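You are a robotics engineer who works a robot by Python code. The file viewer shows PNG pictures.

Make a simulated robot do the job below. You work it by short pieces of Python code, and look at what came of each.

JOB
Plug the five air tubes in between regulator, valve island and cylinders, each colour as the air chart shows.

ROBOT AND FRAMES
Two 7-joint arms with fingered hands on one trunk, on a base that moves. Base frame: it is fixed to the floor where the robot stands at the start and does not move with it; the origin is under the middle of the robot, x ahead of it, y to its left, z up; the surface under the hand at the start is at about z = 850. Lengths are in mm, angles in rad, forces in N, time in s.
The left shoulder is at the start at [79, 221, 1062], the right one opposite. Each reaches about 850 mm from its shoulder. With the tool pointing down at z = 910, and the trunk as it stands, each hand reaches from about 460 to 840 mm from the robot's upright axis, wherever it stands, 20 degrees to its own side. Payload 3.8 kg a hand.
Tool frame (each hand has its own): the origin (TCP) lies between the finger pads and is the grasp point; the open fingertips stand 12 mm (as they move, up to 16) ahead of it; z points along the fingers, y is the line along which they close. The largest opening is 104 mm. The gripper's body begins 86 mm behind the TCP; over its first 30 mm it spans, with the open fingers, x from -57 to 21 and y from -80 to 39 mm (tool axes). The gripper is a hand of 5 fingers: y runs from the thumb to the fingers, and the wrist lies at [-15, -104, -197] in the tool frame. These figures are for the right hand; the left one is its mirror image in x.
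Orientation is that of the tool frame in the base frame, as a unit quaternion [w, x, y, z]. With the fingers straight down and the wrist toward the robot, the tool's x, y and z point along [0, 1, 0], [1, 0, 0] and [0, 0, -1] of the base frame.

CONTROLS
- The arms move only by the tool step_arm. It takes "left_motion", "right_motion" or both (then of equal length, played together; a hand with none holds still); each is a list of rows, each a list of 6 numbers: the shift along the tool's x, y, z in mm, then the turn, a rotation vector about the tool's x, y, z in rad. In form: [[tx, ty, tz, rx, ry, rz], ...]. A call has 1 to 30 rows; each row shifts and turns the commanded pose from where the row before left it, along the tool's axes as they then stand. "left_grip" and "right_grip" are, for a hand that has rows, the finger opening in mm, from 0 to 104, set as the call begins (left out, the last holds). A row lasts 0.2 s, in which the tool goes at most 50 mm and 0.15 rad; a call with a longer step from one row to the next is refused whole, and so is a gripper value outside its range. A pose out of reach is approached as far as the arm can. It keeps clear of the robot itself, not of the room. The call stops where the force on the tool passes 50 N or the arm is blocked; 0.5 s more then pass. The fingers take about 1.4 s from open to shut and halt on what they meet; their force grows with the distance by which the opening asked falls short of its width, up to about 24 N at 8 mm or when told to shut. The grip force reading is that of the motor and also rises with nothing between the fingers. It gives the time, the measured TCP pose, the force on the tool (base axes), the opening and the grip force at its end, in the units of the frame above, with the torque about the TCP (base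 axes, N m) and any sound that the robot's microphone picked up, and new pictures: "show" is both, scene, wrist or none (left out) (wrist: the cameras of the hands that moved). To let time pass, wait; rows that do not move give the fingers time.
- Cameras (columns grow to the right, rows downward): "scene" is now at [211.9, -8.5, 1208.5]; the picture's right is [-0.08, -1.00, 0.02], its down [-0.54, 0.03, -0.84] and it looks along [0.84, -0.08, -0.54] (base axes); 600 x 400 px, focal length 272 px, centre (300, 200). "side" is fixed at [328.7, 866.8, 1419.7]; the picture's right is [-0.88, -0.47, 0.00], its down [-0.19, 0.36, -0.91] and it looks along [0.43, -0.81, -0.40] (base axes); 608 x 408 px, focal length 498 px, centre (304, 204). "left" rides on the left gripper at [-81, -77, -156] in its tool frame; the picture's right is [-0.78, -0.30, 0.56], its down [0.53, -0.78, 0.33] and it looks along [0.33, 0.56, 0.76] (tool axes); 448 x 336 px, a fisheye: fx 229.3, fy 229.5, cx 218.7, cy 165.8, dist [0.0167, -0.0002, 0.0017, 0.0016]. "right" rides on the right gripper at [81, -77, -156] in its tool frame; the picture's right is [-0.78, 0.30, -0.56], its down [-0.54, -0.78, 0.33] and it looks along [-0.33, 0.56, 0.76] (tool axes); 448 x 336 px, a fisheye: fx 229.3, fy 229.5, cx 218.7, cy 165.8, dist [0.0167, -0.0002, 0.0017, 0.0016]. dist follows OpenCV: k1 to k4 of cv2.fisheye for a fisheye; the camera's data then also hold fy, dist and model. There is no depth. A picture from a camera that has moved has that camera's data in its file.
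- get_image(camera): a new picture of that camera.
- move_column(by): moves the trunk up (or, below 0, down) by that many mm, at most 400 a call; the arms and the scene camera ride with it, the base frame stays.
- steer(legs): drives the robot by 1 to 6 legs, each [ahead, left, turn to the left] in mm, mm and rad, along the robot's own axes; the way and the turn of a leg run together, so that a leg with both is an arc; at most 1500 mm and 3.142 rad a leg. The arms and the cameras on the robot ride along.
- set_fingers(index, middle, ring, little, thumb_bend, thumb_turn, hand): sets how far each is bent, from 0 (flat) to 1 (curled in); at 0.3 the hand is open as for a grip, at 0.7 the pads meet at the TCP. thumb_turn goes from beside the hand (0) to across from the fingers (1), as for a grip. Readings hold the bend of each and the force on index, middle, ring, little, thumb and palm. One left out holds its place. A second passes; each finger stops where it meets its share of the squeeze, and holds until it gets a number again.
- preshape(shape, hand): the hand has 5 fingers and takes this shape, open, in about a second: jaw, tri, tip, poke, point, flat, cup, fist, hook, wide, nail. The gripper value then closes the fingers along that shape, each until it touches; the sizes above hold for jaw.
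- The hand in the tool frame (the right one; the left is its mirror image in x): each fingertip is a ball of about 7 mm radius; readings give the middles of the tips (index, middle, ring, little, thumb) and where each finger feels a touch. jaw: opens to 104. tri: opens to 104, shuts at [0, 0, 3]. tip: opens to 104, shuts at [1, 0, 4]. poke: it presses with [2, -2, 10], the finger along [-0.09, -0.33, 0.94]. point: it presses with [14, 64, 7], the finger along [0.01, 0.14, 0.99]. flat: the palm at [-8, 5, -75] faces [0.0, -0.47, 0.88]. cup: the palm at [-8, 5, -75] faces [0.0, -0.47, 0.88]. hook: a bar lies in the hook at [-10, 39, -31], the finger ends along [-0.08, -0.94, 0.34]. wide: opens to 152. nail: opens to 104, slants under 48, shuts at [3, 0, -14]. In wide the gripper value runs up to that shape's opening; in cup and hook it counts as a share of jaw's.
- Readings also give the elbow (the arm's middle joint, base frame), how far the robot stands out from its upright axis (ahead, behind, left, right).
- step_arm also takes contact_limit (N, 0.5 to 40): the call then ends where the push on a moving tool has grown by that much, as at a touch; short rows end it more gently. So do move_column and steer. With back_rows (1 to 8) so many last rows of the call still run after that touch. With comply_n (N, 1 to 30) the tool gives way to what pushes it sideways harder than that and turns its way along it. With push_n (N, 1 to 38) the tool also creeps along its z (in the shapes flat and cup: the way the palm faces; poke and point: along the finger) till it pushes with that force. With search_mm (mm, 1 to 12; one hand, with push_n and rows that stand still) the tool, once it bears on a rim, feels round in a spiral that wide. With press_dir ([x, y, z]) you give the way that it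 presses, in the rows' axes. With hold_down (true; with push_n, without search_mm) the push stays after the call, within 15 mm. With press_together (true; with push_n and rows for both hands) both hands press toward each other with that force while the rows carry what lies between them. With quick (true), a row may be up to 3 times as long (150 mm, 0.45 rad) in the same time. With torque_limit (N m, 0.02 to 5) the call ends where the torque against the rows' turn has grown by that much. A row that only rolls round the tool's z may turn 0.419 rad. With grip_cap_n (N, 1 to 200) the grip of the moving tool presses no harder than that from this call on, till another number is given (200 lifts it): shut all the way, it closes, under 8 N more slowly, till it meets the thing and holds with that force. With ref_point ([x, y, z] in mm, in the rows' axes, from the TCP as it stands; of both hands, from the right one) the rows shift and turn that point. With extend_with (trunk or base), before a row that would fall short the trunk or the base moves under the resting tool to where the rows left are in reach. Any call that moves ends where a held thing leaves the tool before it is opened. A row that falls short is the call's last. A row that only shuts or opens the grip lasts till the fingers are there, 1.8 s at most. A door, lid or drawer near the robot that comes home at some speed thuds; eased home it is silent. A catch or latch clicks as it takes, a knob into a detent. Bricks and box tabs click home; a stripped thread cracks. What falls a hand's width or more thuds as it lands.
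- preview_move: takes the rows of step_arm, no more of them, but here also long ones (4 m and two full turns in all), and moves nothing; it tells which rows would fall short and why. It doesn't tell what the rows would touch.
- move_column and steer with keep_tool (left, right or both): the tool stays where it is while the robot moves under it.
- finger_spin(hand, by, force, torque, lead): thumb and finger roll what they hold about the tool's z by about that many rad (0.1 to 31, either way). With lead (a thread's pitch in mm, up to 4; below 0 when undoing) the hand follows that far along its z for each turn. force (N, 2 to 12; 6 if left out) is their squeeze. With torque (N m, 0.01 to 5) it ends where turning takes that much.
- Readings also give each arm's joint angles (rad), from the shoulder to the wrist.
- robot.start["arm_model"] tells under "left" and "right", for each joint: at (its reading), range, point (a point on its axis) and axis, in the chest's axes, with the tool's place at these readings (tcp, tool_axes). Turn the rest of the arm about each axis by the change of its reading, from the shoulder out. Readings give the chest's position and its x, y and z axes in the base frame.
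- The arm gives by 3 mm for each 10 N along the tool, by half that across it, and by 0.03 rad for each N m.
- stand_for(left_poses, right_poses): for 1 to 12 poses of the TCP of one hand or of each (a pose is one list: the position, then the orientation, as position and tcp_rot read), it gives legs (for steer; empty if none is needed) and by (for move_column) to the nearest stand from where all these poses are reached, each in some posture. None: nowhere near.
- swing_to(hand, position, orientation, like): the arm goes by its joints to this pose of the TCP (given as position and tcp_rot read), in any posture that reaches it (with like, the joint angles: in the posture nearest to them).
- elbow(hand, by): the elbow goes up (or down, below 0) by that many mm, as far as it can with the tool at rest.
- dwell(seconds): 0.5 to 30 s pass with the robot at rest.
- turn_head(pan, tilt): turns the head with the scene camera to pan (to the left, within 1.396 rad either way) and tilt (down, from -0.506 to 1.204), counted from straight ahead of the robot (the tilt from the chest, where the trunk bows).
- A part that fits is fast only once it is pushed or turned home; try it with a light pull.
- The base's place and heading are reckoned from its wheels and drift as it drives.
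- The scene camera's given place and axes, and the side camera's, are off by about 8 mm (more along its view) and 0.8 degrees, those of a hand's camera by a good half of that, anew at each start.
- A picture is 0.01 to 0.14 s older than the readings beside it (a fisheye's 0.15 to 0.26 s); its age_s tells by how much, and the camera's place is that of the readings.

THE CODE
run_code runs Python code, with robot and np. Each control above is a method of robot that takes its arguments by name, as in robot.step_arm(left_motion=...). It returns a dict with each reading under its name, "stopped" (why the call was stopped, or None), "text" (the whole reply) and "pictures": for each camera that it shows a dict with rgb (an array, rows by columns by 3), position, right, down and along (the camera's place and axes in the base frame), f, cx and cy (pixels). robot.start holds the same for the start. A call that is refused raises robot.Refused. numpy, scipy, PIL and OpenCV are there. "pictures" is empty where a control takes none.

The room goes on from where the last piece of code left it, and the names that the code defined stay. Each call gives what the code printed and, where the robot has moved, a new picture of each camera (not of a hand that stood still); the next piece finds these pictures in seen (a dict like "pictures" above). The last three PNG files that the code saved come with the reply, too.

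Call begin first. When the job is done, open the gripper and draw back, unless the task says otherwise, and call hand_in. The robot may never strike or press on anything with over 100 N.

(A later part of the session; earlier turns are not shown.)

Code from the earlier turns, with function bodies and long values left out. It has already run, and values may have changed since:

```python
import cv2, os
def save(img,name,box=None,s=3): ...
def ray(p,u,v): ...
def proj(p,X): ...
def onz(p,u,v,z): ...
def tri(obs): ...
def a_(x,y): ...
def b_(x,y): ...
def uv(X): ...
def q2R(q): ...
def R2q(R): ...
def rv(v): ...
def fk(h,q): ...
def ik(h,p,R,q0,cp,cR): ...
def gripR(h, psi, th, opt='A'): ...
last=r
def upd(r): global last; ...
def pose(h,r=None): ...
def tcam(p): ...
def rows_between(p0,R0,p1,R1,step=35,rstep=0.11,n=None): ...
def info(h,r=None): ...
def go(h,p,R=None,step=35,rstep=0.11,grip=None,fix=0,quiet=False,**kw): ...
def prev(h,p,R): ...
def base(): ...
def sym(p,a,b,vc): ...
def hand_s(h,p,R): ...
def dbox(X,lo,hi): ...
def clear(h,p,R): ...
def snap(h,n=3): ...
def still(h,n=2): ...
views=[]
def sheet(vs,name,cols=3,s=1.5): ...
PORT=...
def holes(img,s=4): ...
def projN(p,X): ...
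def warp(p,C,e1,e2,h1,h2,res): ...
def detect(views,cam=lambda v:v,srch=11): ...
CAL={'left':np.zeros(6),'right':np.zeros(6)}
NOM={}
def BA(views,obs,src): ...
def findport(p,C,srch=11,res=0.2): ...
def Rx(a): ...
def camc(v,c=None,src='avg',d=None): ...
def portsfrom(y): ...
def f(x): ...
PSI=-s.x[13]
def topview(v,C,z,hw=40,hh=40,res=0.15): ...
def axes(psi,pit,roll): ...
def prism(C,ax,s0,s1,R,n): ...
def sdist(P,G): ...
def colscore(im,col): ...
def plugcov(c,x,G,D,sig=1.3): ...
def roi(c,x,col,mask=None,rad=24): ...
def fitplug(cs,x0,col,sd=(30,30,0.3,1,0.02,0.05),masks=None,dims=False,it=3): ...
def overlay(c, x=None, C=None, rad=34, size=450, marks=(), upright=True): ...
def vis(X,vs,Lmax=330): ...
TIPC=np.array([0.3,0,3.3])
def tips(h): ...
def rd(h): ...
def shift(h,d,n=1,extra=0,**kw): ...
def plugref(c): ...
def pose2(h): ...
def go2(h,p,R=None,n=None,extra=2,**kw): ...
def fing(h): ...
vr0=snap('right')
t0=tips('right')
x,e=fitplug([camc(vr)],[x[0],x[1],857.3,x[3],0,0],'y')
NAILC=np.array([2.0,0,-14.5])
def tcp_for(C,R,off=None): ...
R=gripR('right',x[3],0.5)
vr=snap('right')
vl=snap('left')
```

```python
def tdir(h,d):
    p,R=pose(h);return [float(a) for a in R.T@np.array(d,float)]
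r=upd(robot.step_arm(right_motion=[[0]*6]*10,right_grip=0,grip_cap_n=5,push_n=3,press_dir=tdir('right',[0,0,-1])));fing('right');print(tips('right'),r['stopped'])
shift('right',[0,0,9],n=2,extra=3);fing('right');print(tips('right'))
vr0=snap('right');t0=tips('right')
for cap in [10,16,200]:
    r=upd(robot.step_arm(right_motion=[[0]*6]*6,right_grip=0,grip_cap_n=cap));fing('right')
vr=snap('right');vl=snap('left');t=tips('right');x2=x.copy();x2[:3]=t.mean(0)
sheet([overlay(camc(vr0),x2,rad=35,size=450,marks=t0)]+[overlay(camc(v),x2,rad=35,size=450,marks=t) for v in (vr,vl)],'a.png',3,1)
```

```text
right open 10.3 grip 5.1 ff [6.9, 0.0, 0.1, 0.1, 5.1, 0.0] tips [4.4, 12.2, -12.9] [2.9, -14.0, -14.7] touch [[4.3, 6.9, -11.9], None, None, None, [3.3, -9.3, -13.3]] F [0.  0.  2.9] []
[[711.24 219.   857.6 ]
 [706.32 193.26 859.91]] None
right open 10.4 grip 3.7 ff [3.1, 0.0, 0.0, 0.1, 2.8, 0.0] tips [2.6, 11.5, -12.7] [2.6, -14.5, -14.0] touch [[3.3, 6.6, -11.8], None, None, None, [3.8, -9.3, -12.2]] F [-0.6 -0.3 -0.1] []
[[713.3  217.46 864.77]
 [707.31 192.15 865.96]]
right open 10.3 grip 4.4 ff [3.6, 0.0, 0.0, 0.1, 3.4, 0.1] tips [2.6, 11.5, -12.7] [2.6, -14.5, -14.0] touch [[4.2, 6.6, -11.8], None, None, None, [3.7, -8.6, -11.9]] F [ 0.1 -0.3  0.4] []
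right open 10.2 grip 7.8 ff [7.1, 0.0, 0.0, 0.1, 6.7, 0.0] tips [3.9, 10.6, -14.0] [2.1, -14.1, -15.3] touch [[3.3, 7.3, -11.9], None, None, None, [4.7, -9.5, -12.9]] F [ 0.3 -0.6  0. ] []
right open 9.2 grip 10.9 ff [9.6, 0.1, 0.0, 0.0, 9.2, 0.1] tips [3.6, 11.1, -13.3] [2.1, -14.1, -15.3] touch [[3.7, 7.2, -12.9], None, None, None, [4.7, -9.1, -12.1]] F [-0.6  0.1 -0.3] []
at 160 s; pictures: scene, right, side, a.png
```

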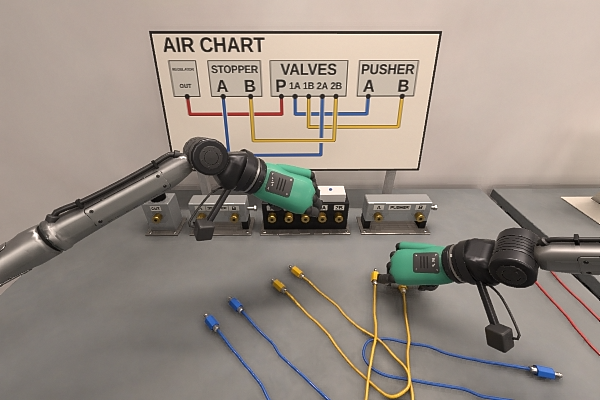

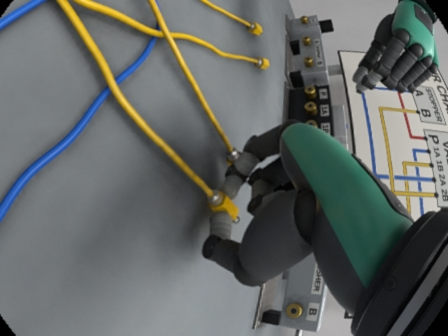

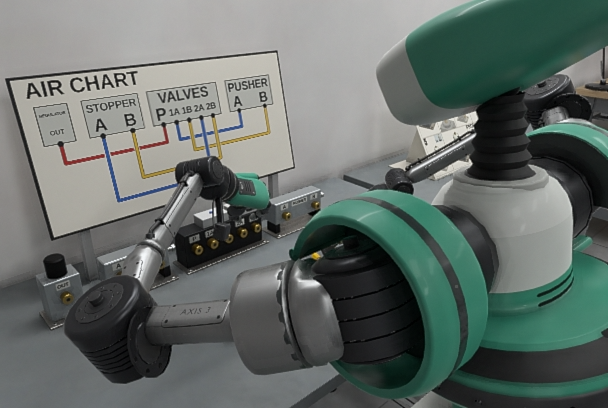

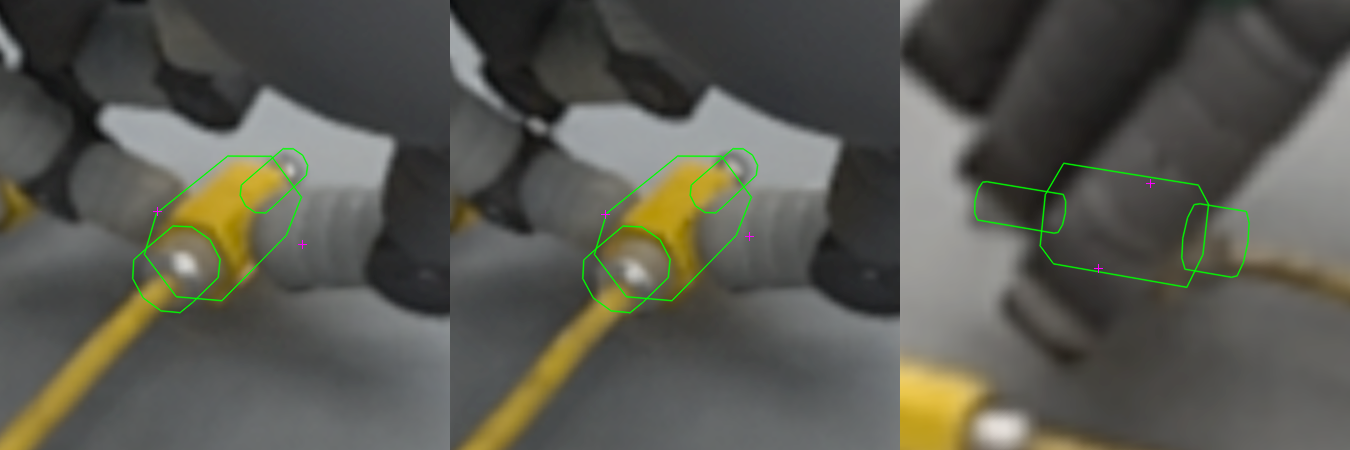

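```python
r=upd(robot.dwell(seconds=3));fing('right')
def held(h): return min(last[h+'_finger forces'][0],last[h+'_finger forces'][4])>1.5
assert held('right')
GC=np.array([3.8,-1.2,-13.0])
R=gripR('right',PSI,0.5)
p,R0=pose('right')
go('right',p+[0,0,35],R0,step=10);fing('right');assert held('right')
N=np.array([np.cos(PSI),np.sin(PSI),0]);Lf=np.array([-np.sin(PSI),np.cos(PSI),0])
go('right',tcp_for(PORT['PB']-N*(24+35),R,GC),R,step=14,rstep=0.05);fing('right')
go('left',[850,270,985],gripR('left',-0.15,0.85))
still('right');vr=snap('right');vl=snap('left')
def inhand(h,x_tool):
    p,R=pose2(h); return p+R@x_tool
x=np.r_[inhand('right',GC),PSI,0,0]
sheet([overlay(camc(v),x,C=x[:3]+N*25,rad=55,size=650,marks=[PORT['PB']]) for v in (vr,vl)],'a.png',2,1)
```

```text
right open 9.2 grip 10.9 ff [9.6, 0.0, 0.1, 0.1, 9.3, 0.0] tips [3.6, 11.1, -13.3] [2.1, -14.1, -15.3] touch [[4.3, 6.2, -13.2], None, None, None, [3.7, -9.2, -12.1]] F [-0.6  0.7 -1.3] []
right p [719.1 203.8 890.8] F [-0.5  0.5 -0.9] open 9.2 grip 10.4 elb [ 396.  -72. 1220.] q [-0.8   2.06  0.6   2.06  1.6  -0.3  -0.68] stop None
right open 9.2 grip 10.4 ff [9.6, 0.1, 0.1, 0.1, 9.0, 0.0] tips [3.6, 11.1, -13.3] [2.1, -14.1, -15.3] touch [[3.7, 5.8, -12.1], None, None, None, [3.9, -9.0, -11.7]] F [-0.5  0.5 -0.9] []
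right p [824.9 122.6 889.7] F [-0.4 -0.9 -0.6] open 8.5 grip 10.8 elb [ 447.  -48. 1187.] q [-1.18  2.18  0.93  1.36  2.64 -0.71 -1.96] stop None
right open 8.5 grip 10.8 ff [9.4, 0.0, 0.0, 0.1, 8.7, 0.0] tips [4.5, 10.7, -14.3] [4.1, -13.7, -14.7] touch [[3.3, 6.5, -11.9], None, None, None, [4.4, -10.1, -11.7]] F [-0.4 -0.9 -0.6] []
left p [850.6 270.5 984.2] F [-1.2  0.8  0.8] open 18.4 grip 0.1 elb [ 535.  657. 1071.] q [ 1.37  0.22 -1.2   1.35  1.08 -0.76 -0.96] stop None
at 168 s; pictures: scene, right, left, side, a.png
```

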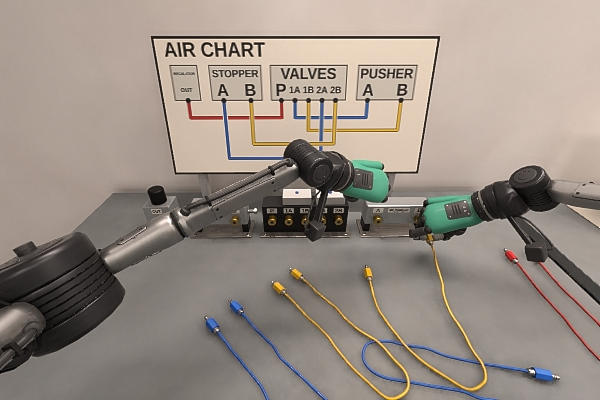

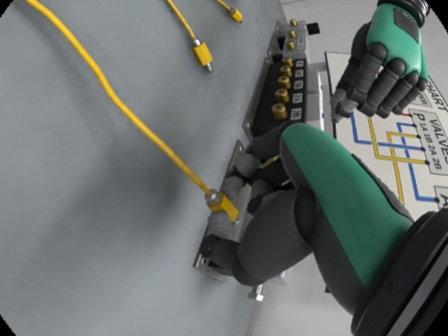

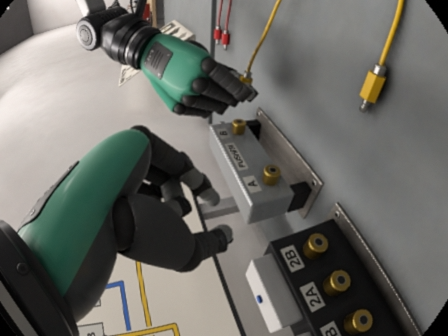

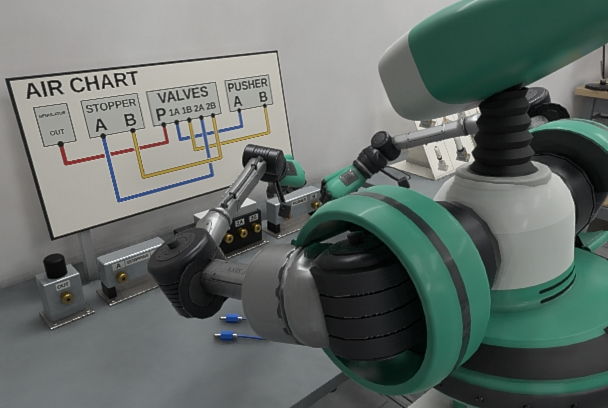

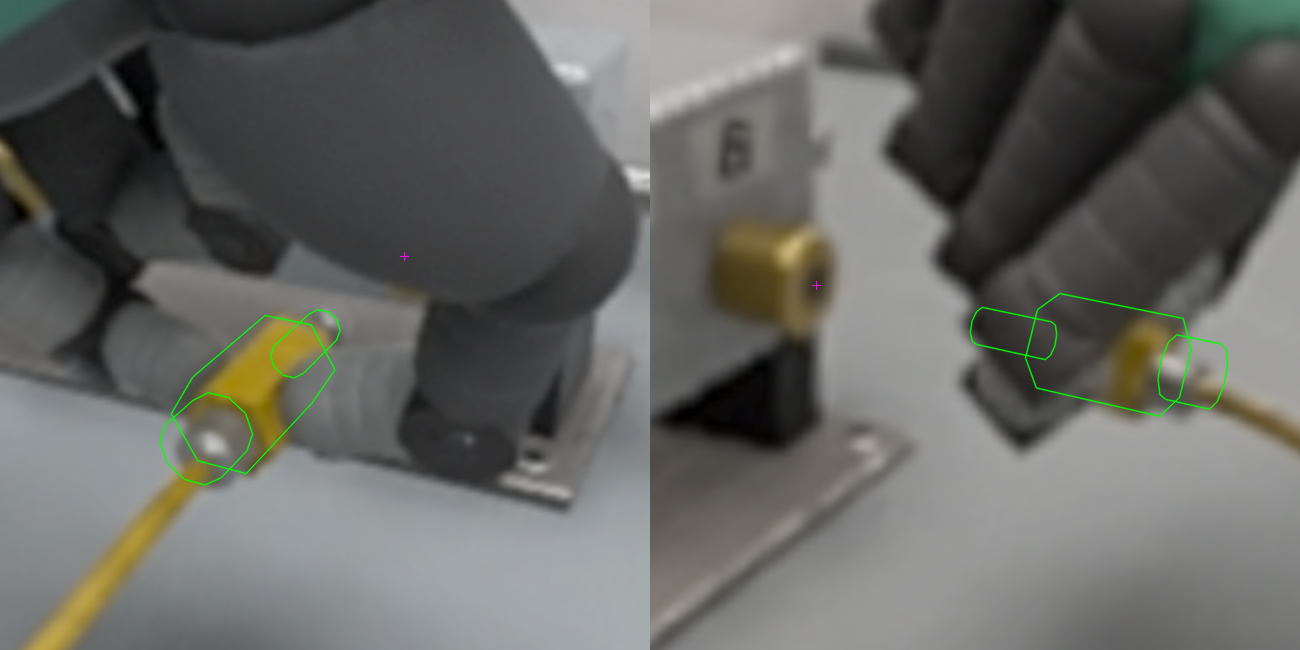

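```python
a0=[overlay(camc(v),x,rad=28,size=450) for v in (vr,vl)]
R1=gripR('right',0.6,0.5)
go('right',tcp_for([770,130,910],R,GC),R,step=15)
go('left',[830,330,985],gripR('left',-0.6,0.8))
go('right',tcp_for([720,200,915],R1,GC),R1,step=15,rstep=0.06);fing('right')
Rl=gripR('left',-0.9,0.8);print(clear('left',[820,300,960],Rl),prev('left',[820,300,960],Rl)['text'][:200])
go('left',[820,300,960],Rl)
still('right');vr=snap('right');vl=snap('left')
x=np.r_[inhand('right',GC),0.6,0,0]
sheet(a0+[overlay(camc(v),x,rad=28,size=450) for v in (vr,vl)],'a.png',2,1)
```

```text
right p [778.  131.2 900. ] F [ 0.6 -1.2  0.4] open 8.1 grip 10.9 elb [ 409.  -68. 1207.] q [-0.98  2.07  0.76  1.62  2.55 -0.62 -1.86] stop None
left p [827.5 329.8 985.9] F [0.5 0.2 0.8] open 18.4 grip 0.0 elb [ 530.  695. 1068.] q [ 1.33  0.35 -1.04  1.27  1.71 -1.04 -1.78] stop None
right p [728.7 206.7 905.8] F [-0.2  0.   0.1] open 8.1 grip 10.9 elb [ 436.  -53. 1198.] q [-1.1   2.16  0.92  1.59  2.63 -0.97 -2.25] stop None
right open 8.1 grip 10.9 ff [10.3, 0.0, 0.0, 0.1, 10.0, 0.0] tips [3.5, 11.1, -13.6] [2.9, -13.9, -14.6] touch [[2.1, 5.8, -9.6], None, None, None, [1.8, -9.1, -10.9]] F [-0.2  0.   0.1] []
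[ 99.  42.  47. 234. 131.] every row is in reach
left fingertips at the last pose, as now bent (base frame): [[860.0, -28.0, 958.0], [870.0, 7.0, 1000.0], [875.0, 2.0, 1017.0], [877.0, -2.0, 1030.0], [891.0, -18.0, 959.0]]
left p [822.5 302.3 960.5] F [ 0.  -0.9 -0.4] open 18.4 grip 0.1 elb [ 542.  637. 1074.] q [ 1.36  0.14 -1.    0.9   1.85 -1.29 -2.2 ] stop None
at 175 s; pictures: scene, right, left, side, a.png
```

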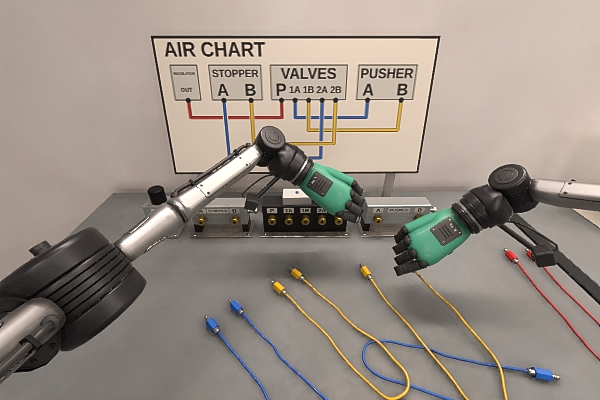

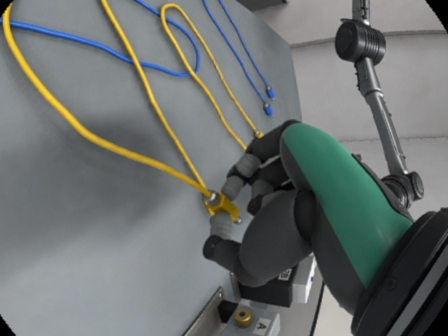

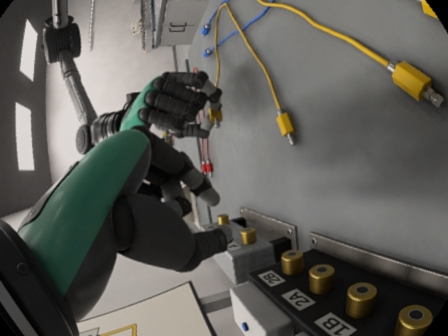

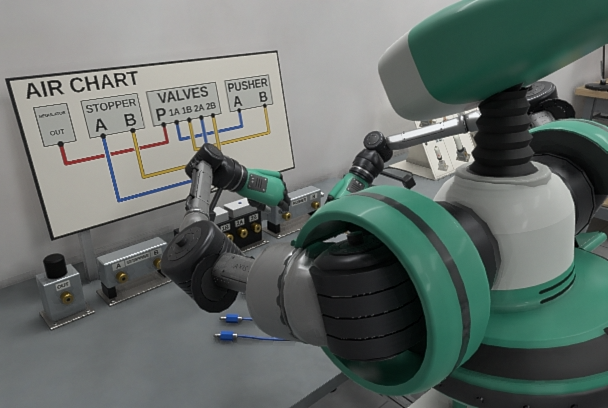

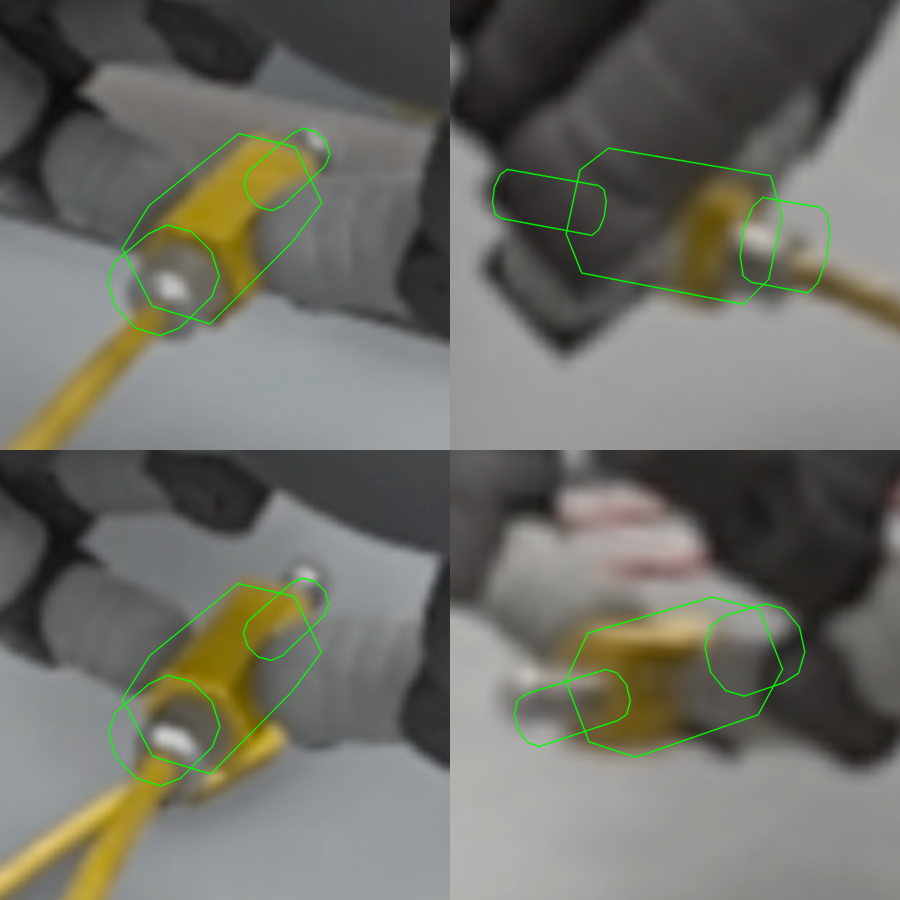

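```python
def fingmask(c,h,p,R,ft,own=True):
    H,Wd=c['rgb'].shape[:2];G=np.stack(np.meshgrid(np.arange(Wd),np.arange(H)),-1).reshape(-1,2).astype(float)
    m=np.zeros(H*Wd,bool)
    for t,sg in ([(ft[4],-1)] if own else [(ft[4],-1),(ft[0],1)]):
        for k,rad in [(0,7.5),(5,8.5),(10,9),(18,10),(26,10)]:
            X=p+R@(np.array(t)+[0,sg*k,0]);px=proj(c,X);r=rad*c['f']/np.linalg.norm(X-c['position'])
            m|=np.hypot(*(G-px).T)<r+0.8
    return m.reshape(H,Wd)
def toolcam(v):
    # camera in its own tool frame (no pose noise)
    h=v['h'];c=CAL[h];R=NOM[h][1];q=dict(v);q['position']=NOM[h][0]+R@c[:3];R=R@rv(c[3:]/1000);q['right'],q['down'],q['along']=R.T
    return q
def xf(c,p,R):
    q=dict(c);q['position']=p+R@c['position']
    for k in['right','down','along']:q[k]=R@c[k]
    return q
def fit_inhand(v,col,th,x0=None,extra=None):
    # works in a grasp frame: tool at origin with attitude gripR(h,0,th)
    h=v['h'];Rg=gripR(h,0,th);c=xf(toolcam(v),np.zeros(3),Rg)
    ft=np.array(v['ft']);mid=Rg@((ft[0]+ft[4])/2)
    m=fingmask(c,h,np.zeros(3),Rg,ft)
    if extra is not None: m|=extra
    best=None
    for ro in ([0,0.35,-0.35] if x0 is None else [x0[5]]):
        xi=np.r_[mid+[0,0,-1],0,0,ro] if x0 is None else np.r_[x0[0],mid[1],x0[2:]]
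        x,e=fitplug([c],xi,col,sd=(4,0.15,3,0.15,0.3,1),masks=[m])
        if best is None or e<best[1]: best=(x,e)
    return best[0],best[1],c,Rg,mid
def snapf(h):
    v=snap(h);v['ft']=last[h+'_fingertips'];return v
def toworld(x,Rg,p,R):
    ax=axes(*x[3:6]);M=R@Rg.T;a,l=M@ax[0],M@ax[1]
    psi=np.arctan2(a[1],a[0]);pit=np.arcsin(a[2]);b=axes(psi,pit,0)
    return np.r_[p+M@x[:3],psi,pit,np.arctan2(l@b[2],l@b[1])]
vr['ft']=last['right_fingertips']
xi,e,c,Rg,mid=fit_inhand(vr,'y',0.5);print(xi,e,mid)
xw=toworld(xi,Rg,*pose2('right'))
sheet([overlay(c,xi,rad=28,size=560),overlay(camc(vl),xw,rad=28,size=560)],'a.png',2,1)
```

```text
[-5.83 -1.43  7.02 -0.05  0.2  -0.37] 0.11061914775961167 [-9.57 -1.4  10.84]
at 175 s; pictures: a.png
```

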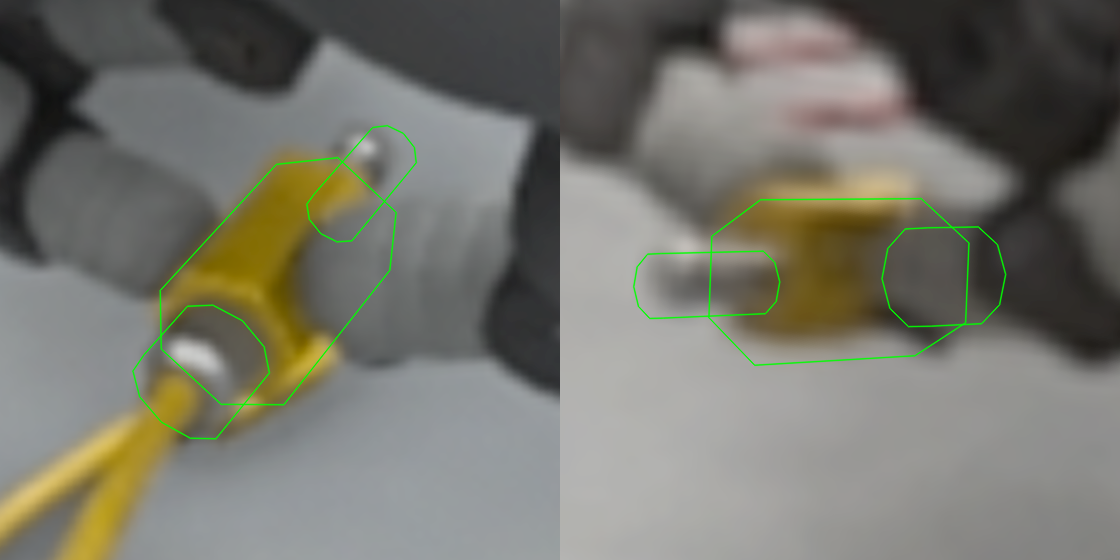

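```python
R=gripR('right',PSI,0.5)
go('right',tcp_for([780,120,905],R,GC),R,step=15,rstep=0.06);fing('right')
ims=[]
for i in range(2):
    upd(robot.dwell(seconds=0.5 if i==0 else 5));vr=snapf('right');vl=snap('left')
    xi,e,c,Rg,mid=fit_inhand(vr,'y',0.5);print(xi,e,mid);fing('right')
    xw=toworld(xi,Rg,*pose2('right'))
    ims+=[overlay(c,xi,rad=28,size=450),overlay(camc(vl),xw,rad=28,size=450)]
sheet(ims,'a.png',2,1)
```

```text
right p [788.1 122.  895.3] F [-0.3 -0.4 -0.3] open 8.1 grip 10.6 elb [ 414.  -69. 1199.] q [-1.05  2.08  0.82  1.56  2.57 -0.65 -1.91] stop None
right open 8.1 grip 10.6 ff [10.3, 0.0, 0.0, 0.1, 10.0, 0.0] tips [3.5, 11.1, -13.6] [2.9, -13.9, -14.6] touch [[2.7, 6.2, -9.0], None, None, None, [1.7, -8.9, -10.6]] F [-0.3 -0.4 -0.3] []
[-7.26 -1.37  8.47  0.    0.17  0.  ] 0.08847029547665414 [-9.57 -1.4  10.84]
right open 8.3 grip 11.1 ff [11.1, 0.1, 0.1, 0.1, 10.5, 0.0] tips [3.5, 11.1, -13.6] [2.9, -13.9, -14.6] touch [[2.2, 6.1, -11.6], None, None, None, [3.4, -9.6, -11.3]] F [ 0.2 -0.5 -0.2] []
[-8.43 -2.09  8.94 -0.01  0.17  0.01] 0.08493768784002928 [-9.58 -2.1  11.17]
right open 8.4 grip 10.9 ff [11.1, 0.1, 0.0, 0.0, 10.4, 0.1] tips [3.2, 9.7, -14.2] [2.9, -13.9, -14.6] touch [[1.5, 5.7, -11.6], None, None, None, [2.8, -9.9, -12.7]] F [ 0.   0.  -0.6] []
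at 183 s; pictures: scene, right, side, a.png
```

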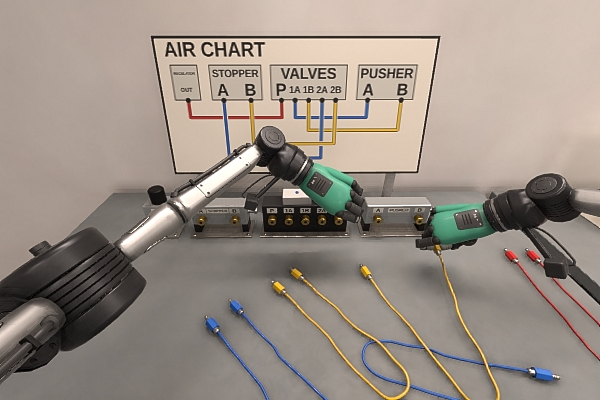

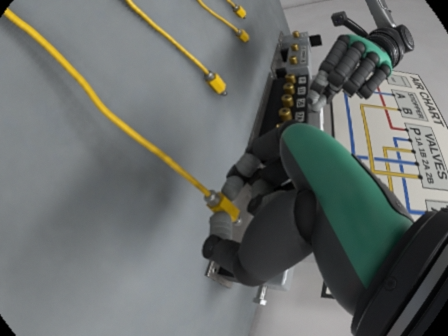

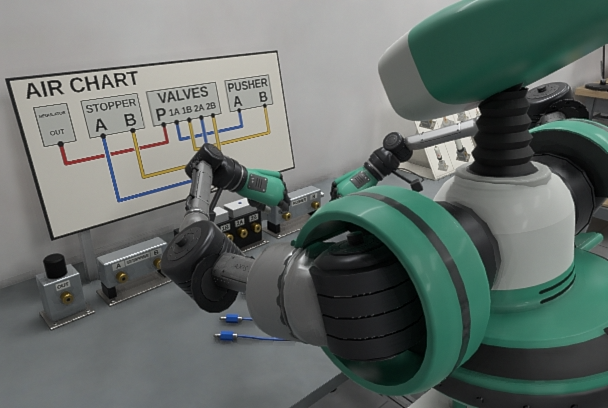

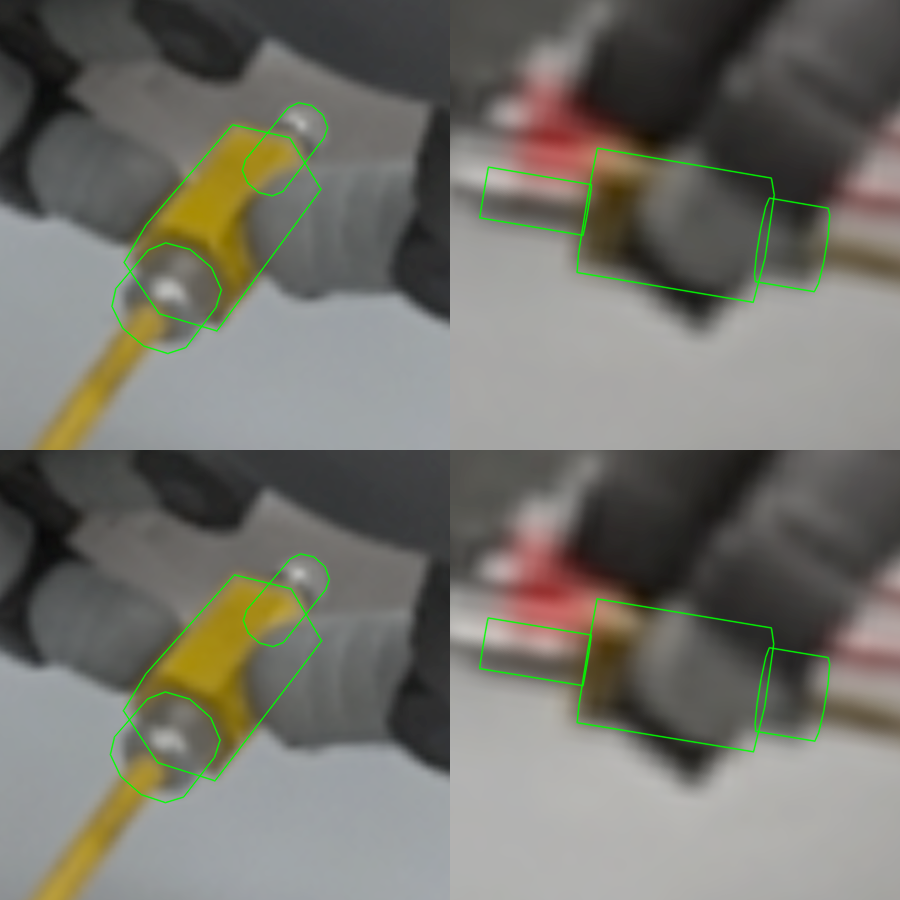

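```python
def gridview(c,C,e1,e2,h1,h2,res=0.2,st=10):
    im=warp(c,C,e1,e2,h1,h2,res).copy();im=np.clip(255*(im/255.)**0.65,0,255).astype(np.uint8)
    for a in range(-int(h1//st)*st,int(h1)+1,st):
        for b in range(-int(h2//st)*st,int(h2)+1,st):
            cv2.drawMarker(im,(int((a+h1)/res),int((b+h2)/res)),(255,0,0) if a==0 or b==0 else (0,255,0),cv2.MARKER_CROSS,4)
    return im
print(camc(vl)['position'],xw)
im1=gridview(camc(vl),xw[:3]+[0,25,0],[-1,0,0],[0,0,-1],70,70)
im2=gridview(camc(views[1]),PORT['A2']+N*14,[0,-1,0],[0,0,-1],70,70)
im3=gridview(camc(views[13]),PORT['PA']+N*14,[0,-1,0],[0,0,-1],70,70)
im4=gridview(camc(views[10]),PORT['OUT']+N*14,[0,-1,0],[0,0,-1],70,70)
sheet([im1,im2,im3,im4],'a.png',2,1)
```

```text
[ 777.66  472.93 1004.64] [780.19 119.86 905.56   0.01   0.17   0.01]
at 183 s; pictures: a.png
```

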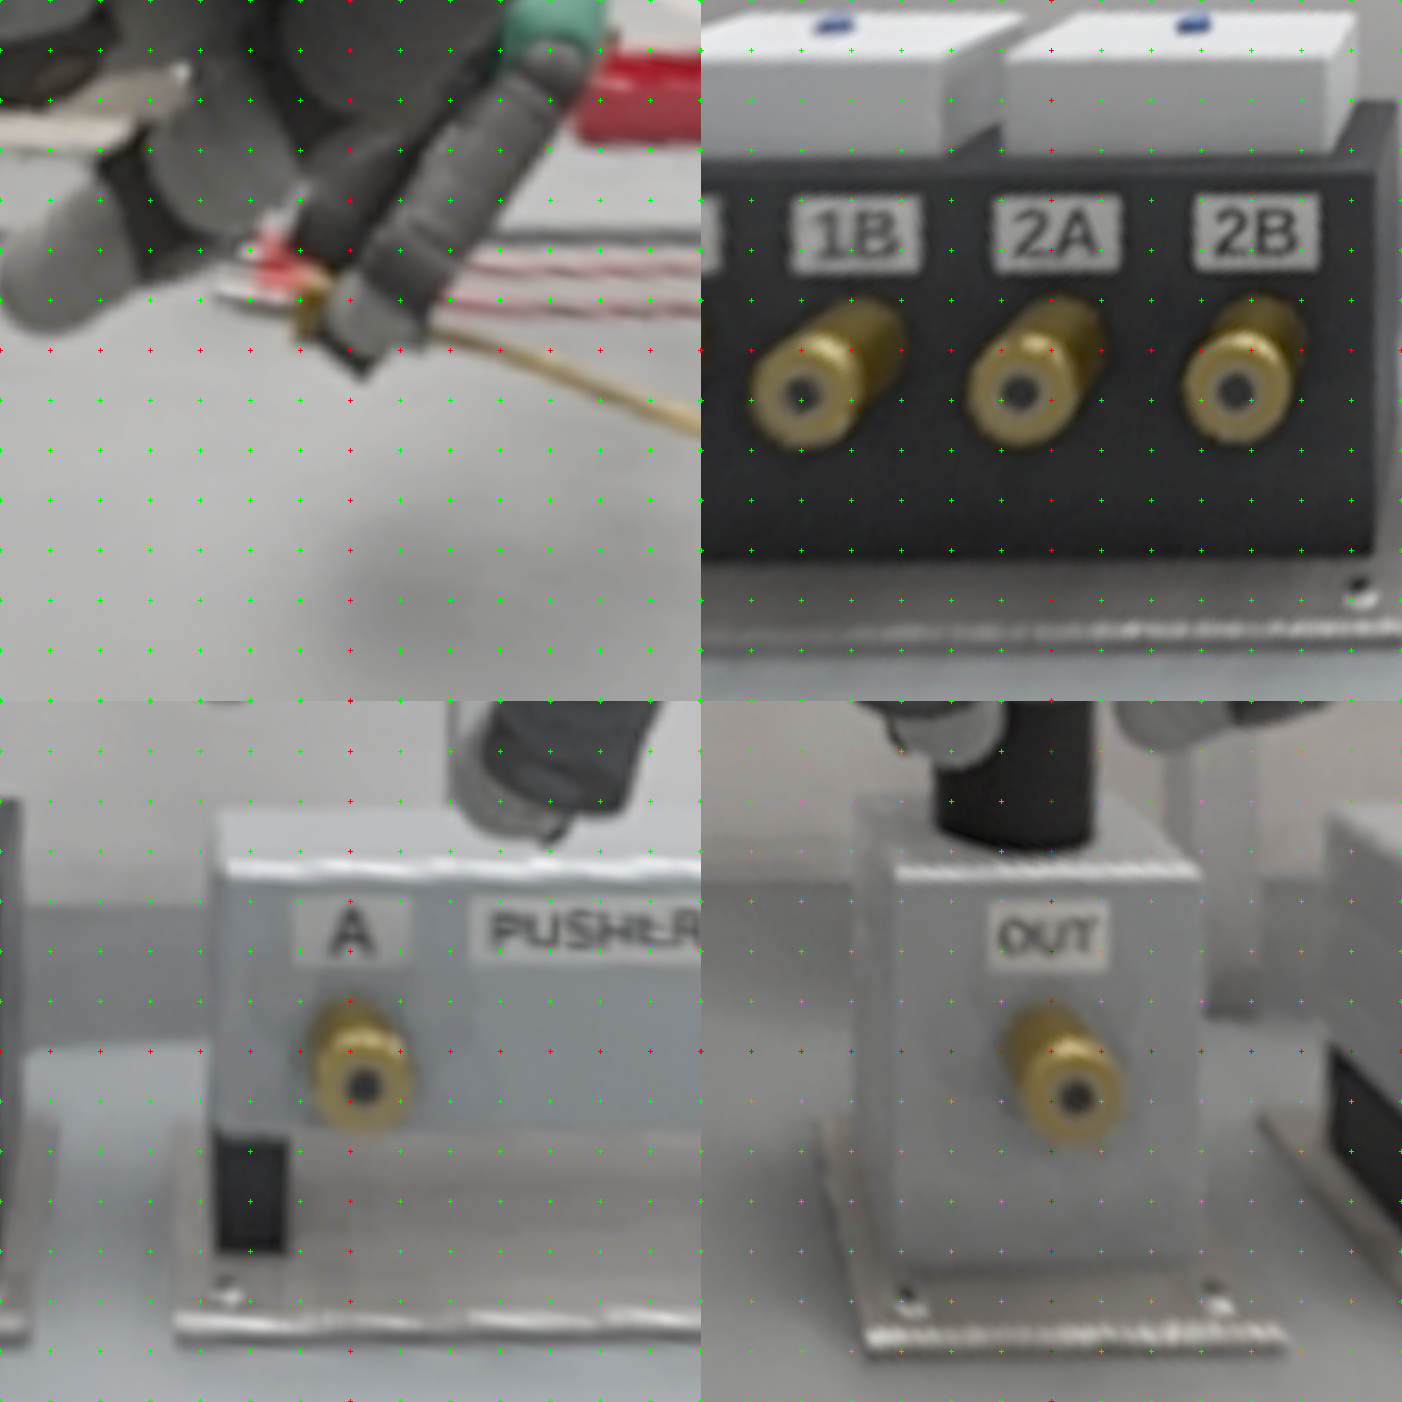

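```python
Rl=gripR('left',-0.6,1.0);pl=[880,330,1005];print(clear('left',pl,Rl),prev('left',pl,Rl)['text'][:150])
go('left',pl,Rl);still('left');vl=snap('left');vr=snapf('right')
xi,e,c,Rg,mid=fit_inhand(vr,'y',0.5);xw=toworld(xi,Rg,*pose2('right'));print(xi,xw,camc(vl)['position'])
im1=gridview(camc(vl),xw[:3]+[0,28,0],[-1,0,0],[0,0,-1],80,90)
sheet([im1],'a.png',1,1)
```

```text
[142.  57.  36. 227.  86.] every row is in reach
left fingertips at the last pose, as now bent (base frame): [[927.0, -28.0, 1003.0], [922.0, 15.0, 1038.0], [926.0, 15.0, 1056.0
left p [ 879.7  327.3 1005.1] F [ 0.3 -0.3 -0.5] open 18.4 grip 0.1 elb [ 532.  674. 1064.] q [ 1.31  0.27 -0.96  1.09  1.78 -0.96 -2.07] stop None
[-8.22 -2.05  8.83 -0.01  0.17  0.01] [780.41 119.9  905.46   0.     0.18   0.01] [ 782.51  481.16 1014.47]
at 185 s; pictures: scene, left, side, a.png
```

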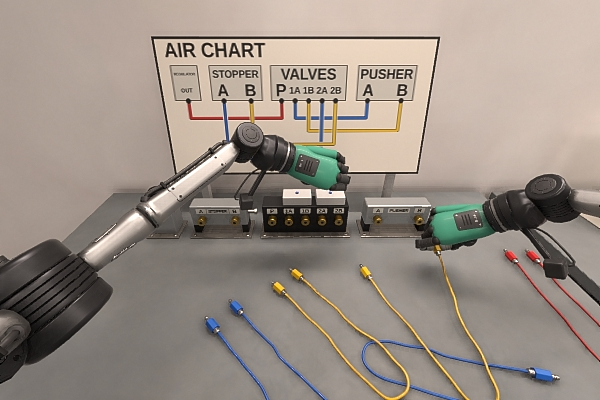

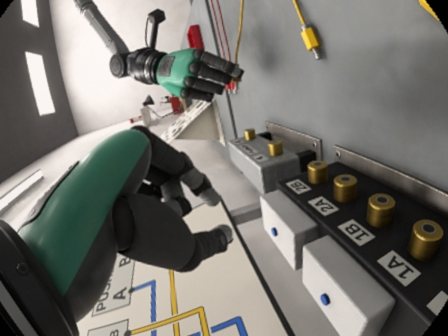

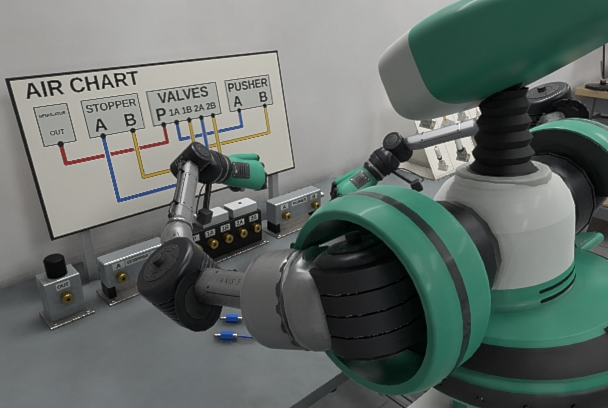

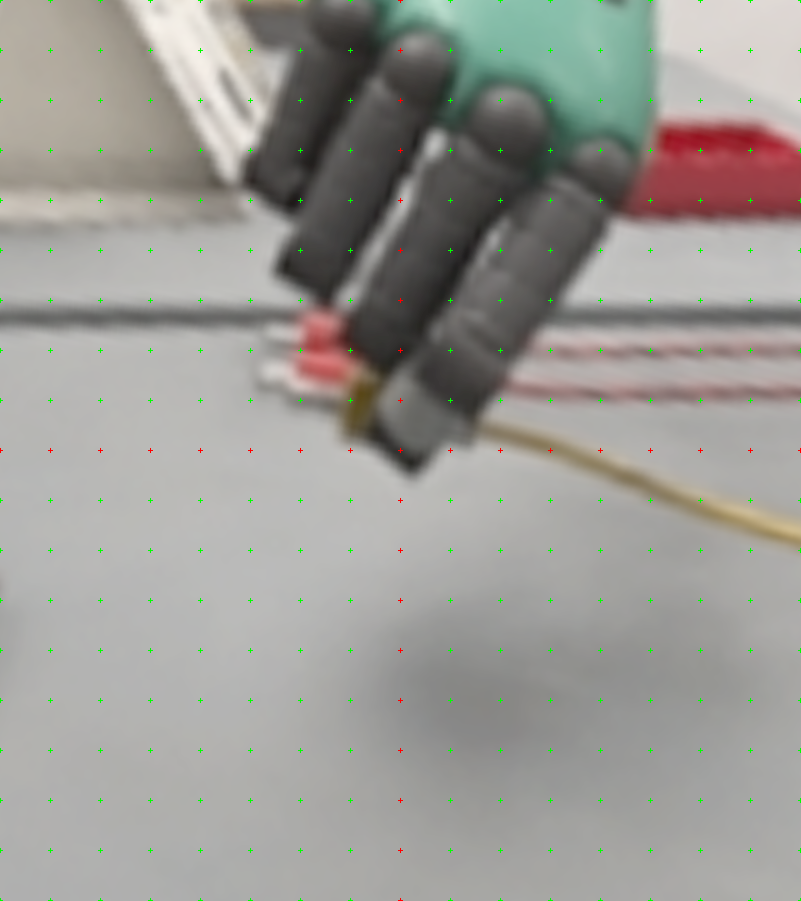

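```python
def setdown(h,C,psi,th,GC):
    R=gripR(h,psi,th)
    go(h,tcp_for([C[0],C[1],872],R,GC),R,step=12,rstep=0.06,quiet=True)
    r=shift(h,[0,0,-20],n=16,contact_limit=2.0);fing(h)
    upd(robot.step_arm(**{h+'_motion':[[0]*6]*6,h+'_grip':26}));
    shift(h,[0,0,22],n=3)
def nailc(h): return np.array([2.6 if h=='right' else -2.6,-0.3,-14.2])
def look_plug(h,x,col,vs=()):
    still(h);v=snapf(h);c=camc(v);p,R=pose2(h)
    m=fingmask(c,h,p,R,v['ft'],own=False)
    x,e=fitplug([c]+[camc(w) for w in vs],[x[0],x[1],857.3,x[3],0,0],col,masks=[m]+[None]*len(vs))
    print('plug',x,round(e,3));return x,c
def grasp(h,x,th,back=0.0):
    R=gripR(h,x[3],th);n=np.array([np.cos(x[3]),np.sin(x[3]),0]);C=np.array([x[0],x[1],0])-n*back
    go2(h,tcp_for(C+[0,0,866],R,nailc(h)),R)
    p,R0=pose2(h);err=C+[0,0,866]-(p+R0@nailc(h));print('err',err)
    if np.linalg.norm(err[:2])>1.0: shift(h,[err[0],err[1],0],extra=2)
    r=shift(h,[0,0,-14],n=14,contact_limit=2.5);fing(h);print(tips(h)[:,2],r['stopped'])
    if not r['stopped'] or tips(h)[:,2].min()>860.5: print('NOT AT TABLE');return False
    r=upd(robot.step_arm(**{h+'_motion':[[0]*6]*10,h+'_grip':0},grip_cap_n=5,push_n=3,press_dir=tdir(h,[0,0,-1])));fing(h)
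    shift(h,[0,0,9],n=2,extra=2);fing(h)
    for cap in [10,16,200]:
        r=upd(robot.step_arm(**{h+'_motion':[[0]*6]*5,h+'_grip':0},grip_cap_n=cap))
    fing(h);return held(h)
setdown('right',[795,122],PSI,0.38,GC)
R=gripR('right',PSI,0.72)
go('right',tcp_for([795,122,885],R,nailc('right')),R)
x,c=look_plug('right',[796,120,857,0,0,0],'y')
sheet([overlay(c,x,rad=45,size=500,marks=tips('right'))],'a.png',1,1)
```

```text
right open 8.5 grip 14.5 ff [12.8, 0.0, 0.1, 0.0, 13.0, 0.0] tips [3.4, 10.1, -13.9] [3.7, -14.3, -15.3] touch [[2.1, 5.3, -11.4], None, None, None, [3.0, -9.5, -11.0]] F [ 0.5 -0.4  0.2] []
right p [806.1 122.1 878.2] F [-0.7 -0.6  0. ] open 25.8 grip 0.0 elb [ 406.  -74. 1182.] q [-1.12  2.03  0.82  1.61  2.72 -0.42 -2.23] stop None
plug [796.8  121.88 856.33   0.01   0.     0.04] 0.083
at 194 s; pictures: scene, right, side, a.png
```

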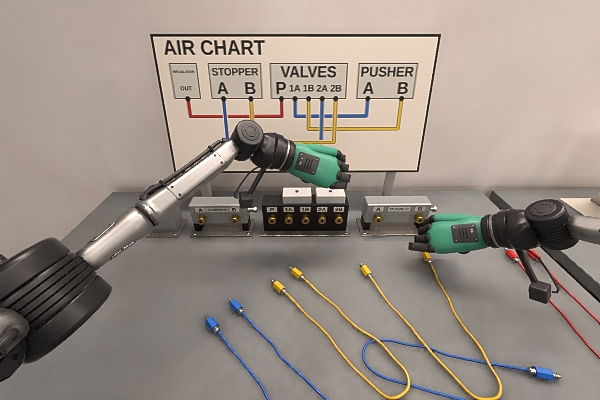

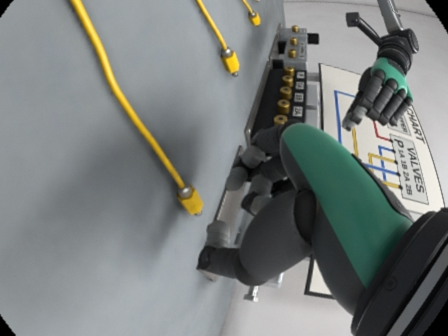

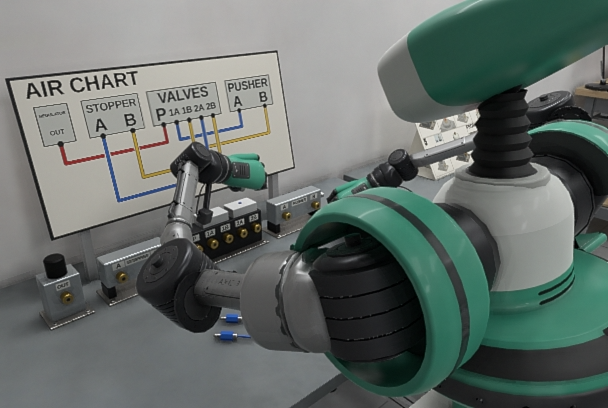

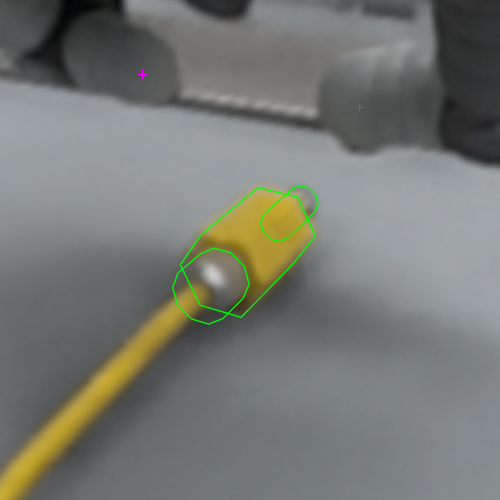

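```python
def look_plug(h,x,col,vs=()):
    still(h);v=snapf(h);c=camc(v);p,R=pose2(h)
    m=fingmask(c,h,p,R,v['ft'],own=False)
    x,e=fitplug([c]+[camc(w) for w in vs],[x[0],x[1],857.3,x[3],0,0],col,sd=(30,30,0.02,1,0.005,0.05),masks=[m]+[None]*len(vs))
    print('plug',x,round(e,3));return x,c
x,c=look_plug('right',x,'y')
ok=grasp('right',x,0.72,back=1.5);print(ok)
if ok:
    R=gripR('right',PSI,0.72)
    go('right',tcp_for(PORT['PB']-N*(24+40),R,GC),R,step=8);fing('right')
    still('right');vr=snapf('right');vl=snap('left')
    xi,e,c,Rg,mid=fit_inhand(vr,'y',0.72);print(xi,e,mid)
    xw=toworld(xi,Rg,*pose2('right'));print(xw)
    sheet([overlay(c,xi,rad=28,size=500),overlay(camc(vl),xw,rad=40,size=500)],'a.png',2,1)
```

```text
plug [798.07 122.54 857.3    0.     0.     0.06] 0.063
err [ 0.86 -0.27 -0.65]
right open 25.9 grip 0.0 ff [1.1, 0.0, 0.0, 0.0, 0.4, 0.1] tips [1.3, 20.3, -14.4] [2.2, -21.4, -15.2] touch [[5.8, 15.9, -5.7], None, None, None, [8.1, -15.7, -7.8]] F [ 0.8 -0.6  1.7] []
[859.2  860.02] None
NOT AT TABLE
False
at 199 s; pictures: scene, right, side
```

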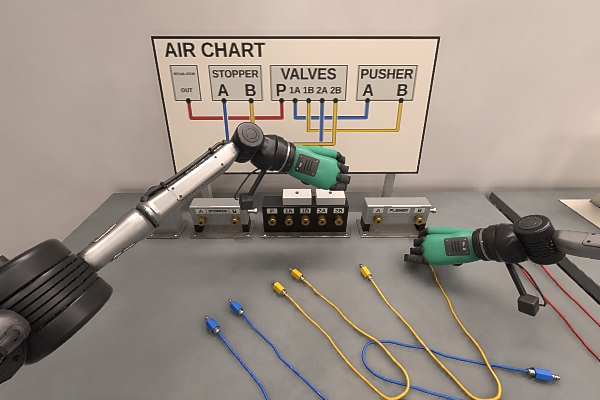

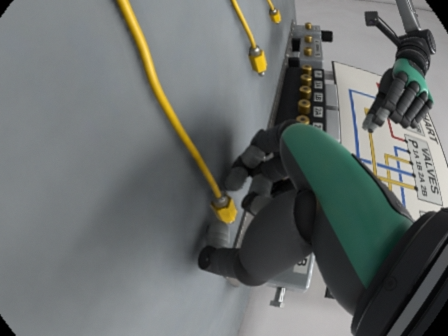

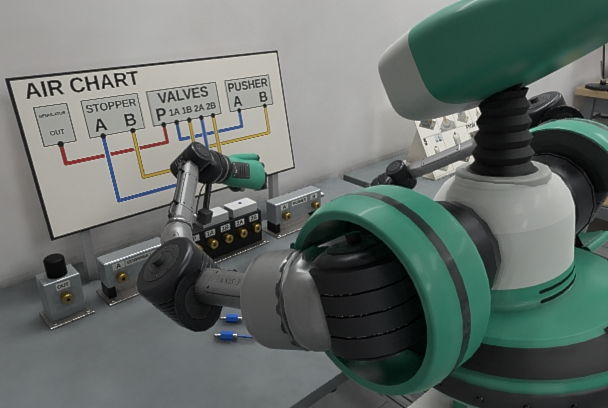

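```python
print(last['text']);info('right');print(base())
x,c=look_plug('right',x,'y');print(tips('right'))
sheet([overlay(c,x,rad=45,size=500,marks=tips('right'))],'a.png',1,1)
```

```text
clock: 199.0
left_position: [938.6, -16.7, 1005.3]
left_tcp_rot: [0.226, 0.776, -0.41, 0.422]
left_wrist_force: [0.7, 0.3, -0.4]
left_wrist_torque: [-0.01, -0.02, 0.01]
left_opening: 18.4
left_grip_force: 0.0
left_shape: tip
left_bend: [0.63, 0.93, 0.95, 0.96, 0.64, 1.0]
left_finger forces: [0.0, 0.0, 0.0, 0.1, 0.0, 0.0]
left_fingertips: [[-0.3, 15.7, 3.8], [9.7, -4.1, -47.1], [24.8, -7.6, -54.4], [36.9, -8.0, -61.8], [-0.1, -17.5, 3.1]]
left_joint angles: [1.316, 0.271, -0.955, 1.087, 1.784, -0.965, -2.068]
left_elbow: [745.4, 432.9, 1066.2]
right_position: [793.9, -179.5, 849.5]
right_tcp_rot: [0.339, 0.173, 0.922, -0.074]
right_wrist_force: [0.5, -0.8, 1.7]
right_wrist_torque: [0.04, -0.02, -0.02]
right_opening: 25.9
right_grip_force: 0.0
right_shape: nail
right_bend: [0.71, 0.93, 0.95, 0.96, 0.5, 1.0]
right_finger forces: [1.1, 0.0, 0.0, 0.0, 0.4, 0.1]
right_fingertips: [[1.3, 20.3, -14.4], [-7.8, -3.5, -46.8], [-25.3, -6.9, -55.6], [-37.0, -8.8, -60.9], [2.2, -21.4, -15.2]]
right_touch: [[5.8, 15.9, -5.7], -, -, -, [8.1, -15.7, -7.8]]
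right_joint angles: [-1.173, 2.077, 0.787, 1.585, 2.831, -0.361, -2.335]
right_elbow: [363.6, -215.5, 1179.6]
right joints allow a turn about the tool's z of: [0.0, -2.618]
trunk travel left (down, up): [-234.0, 223.0]
robot x, y, heading: [342.1, 289.0, -0.375]
stands out: [692.0, 367.0, 356.0, 540.0]
chest position: [349.2, 290.8, 1160.8]
chest axes: [[0.922, -0.3643, -0.1312], [0.3675, 0.93, 0.0], [0.122, -0.0482, 0.9914]]
head pan, tilt: [0.002, 0.45]
right p [804.6 123.  849.5] F [ 0.8 -0.6  1.7] open 25.9 grip 0.0 elb [ 417.  -68. 1180.] q [-1.17  2.08  0.79  1.58  2.83 -0.36 -2.34] stop None
(array([212.9, 394. ]), -0.001, array([ 218.8,  398.3, 1160.8]), array([ 0.92, -0.36, -0.13]))
plug [797.11 122.21 857.3    0.01   0.     0.15] 0.099
[[793.88 143.52 859.2 ]
 [792.51 101.84 860.02]]
at 200 s; pictures: scene, side, a.png
```

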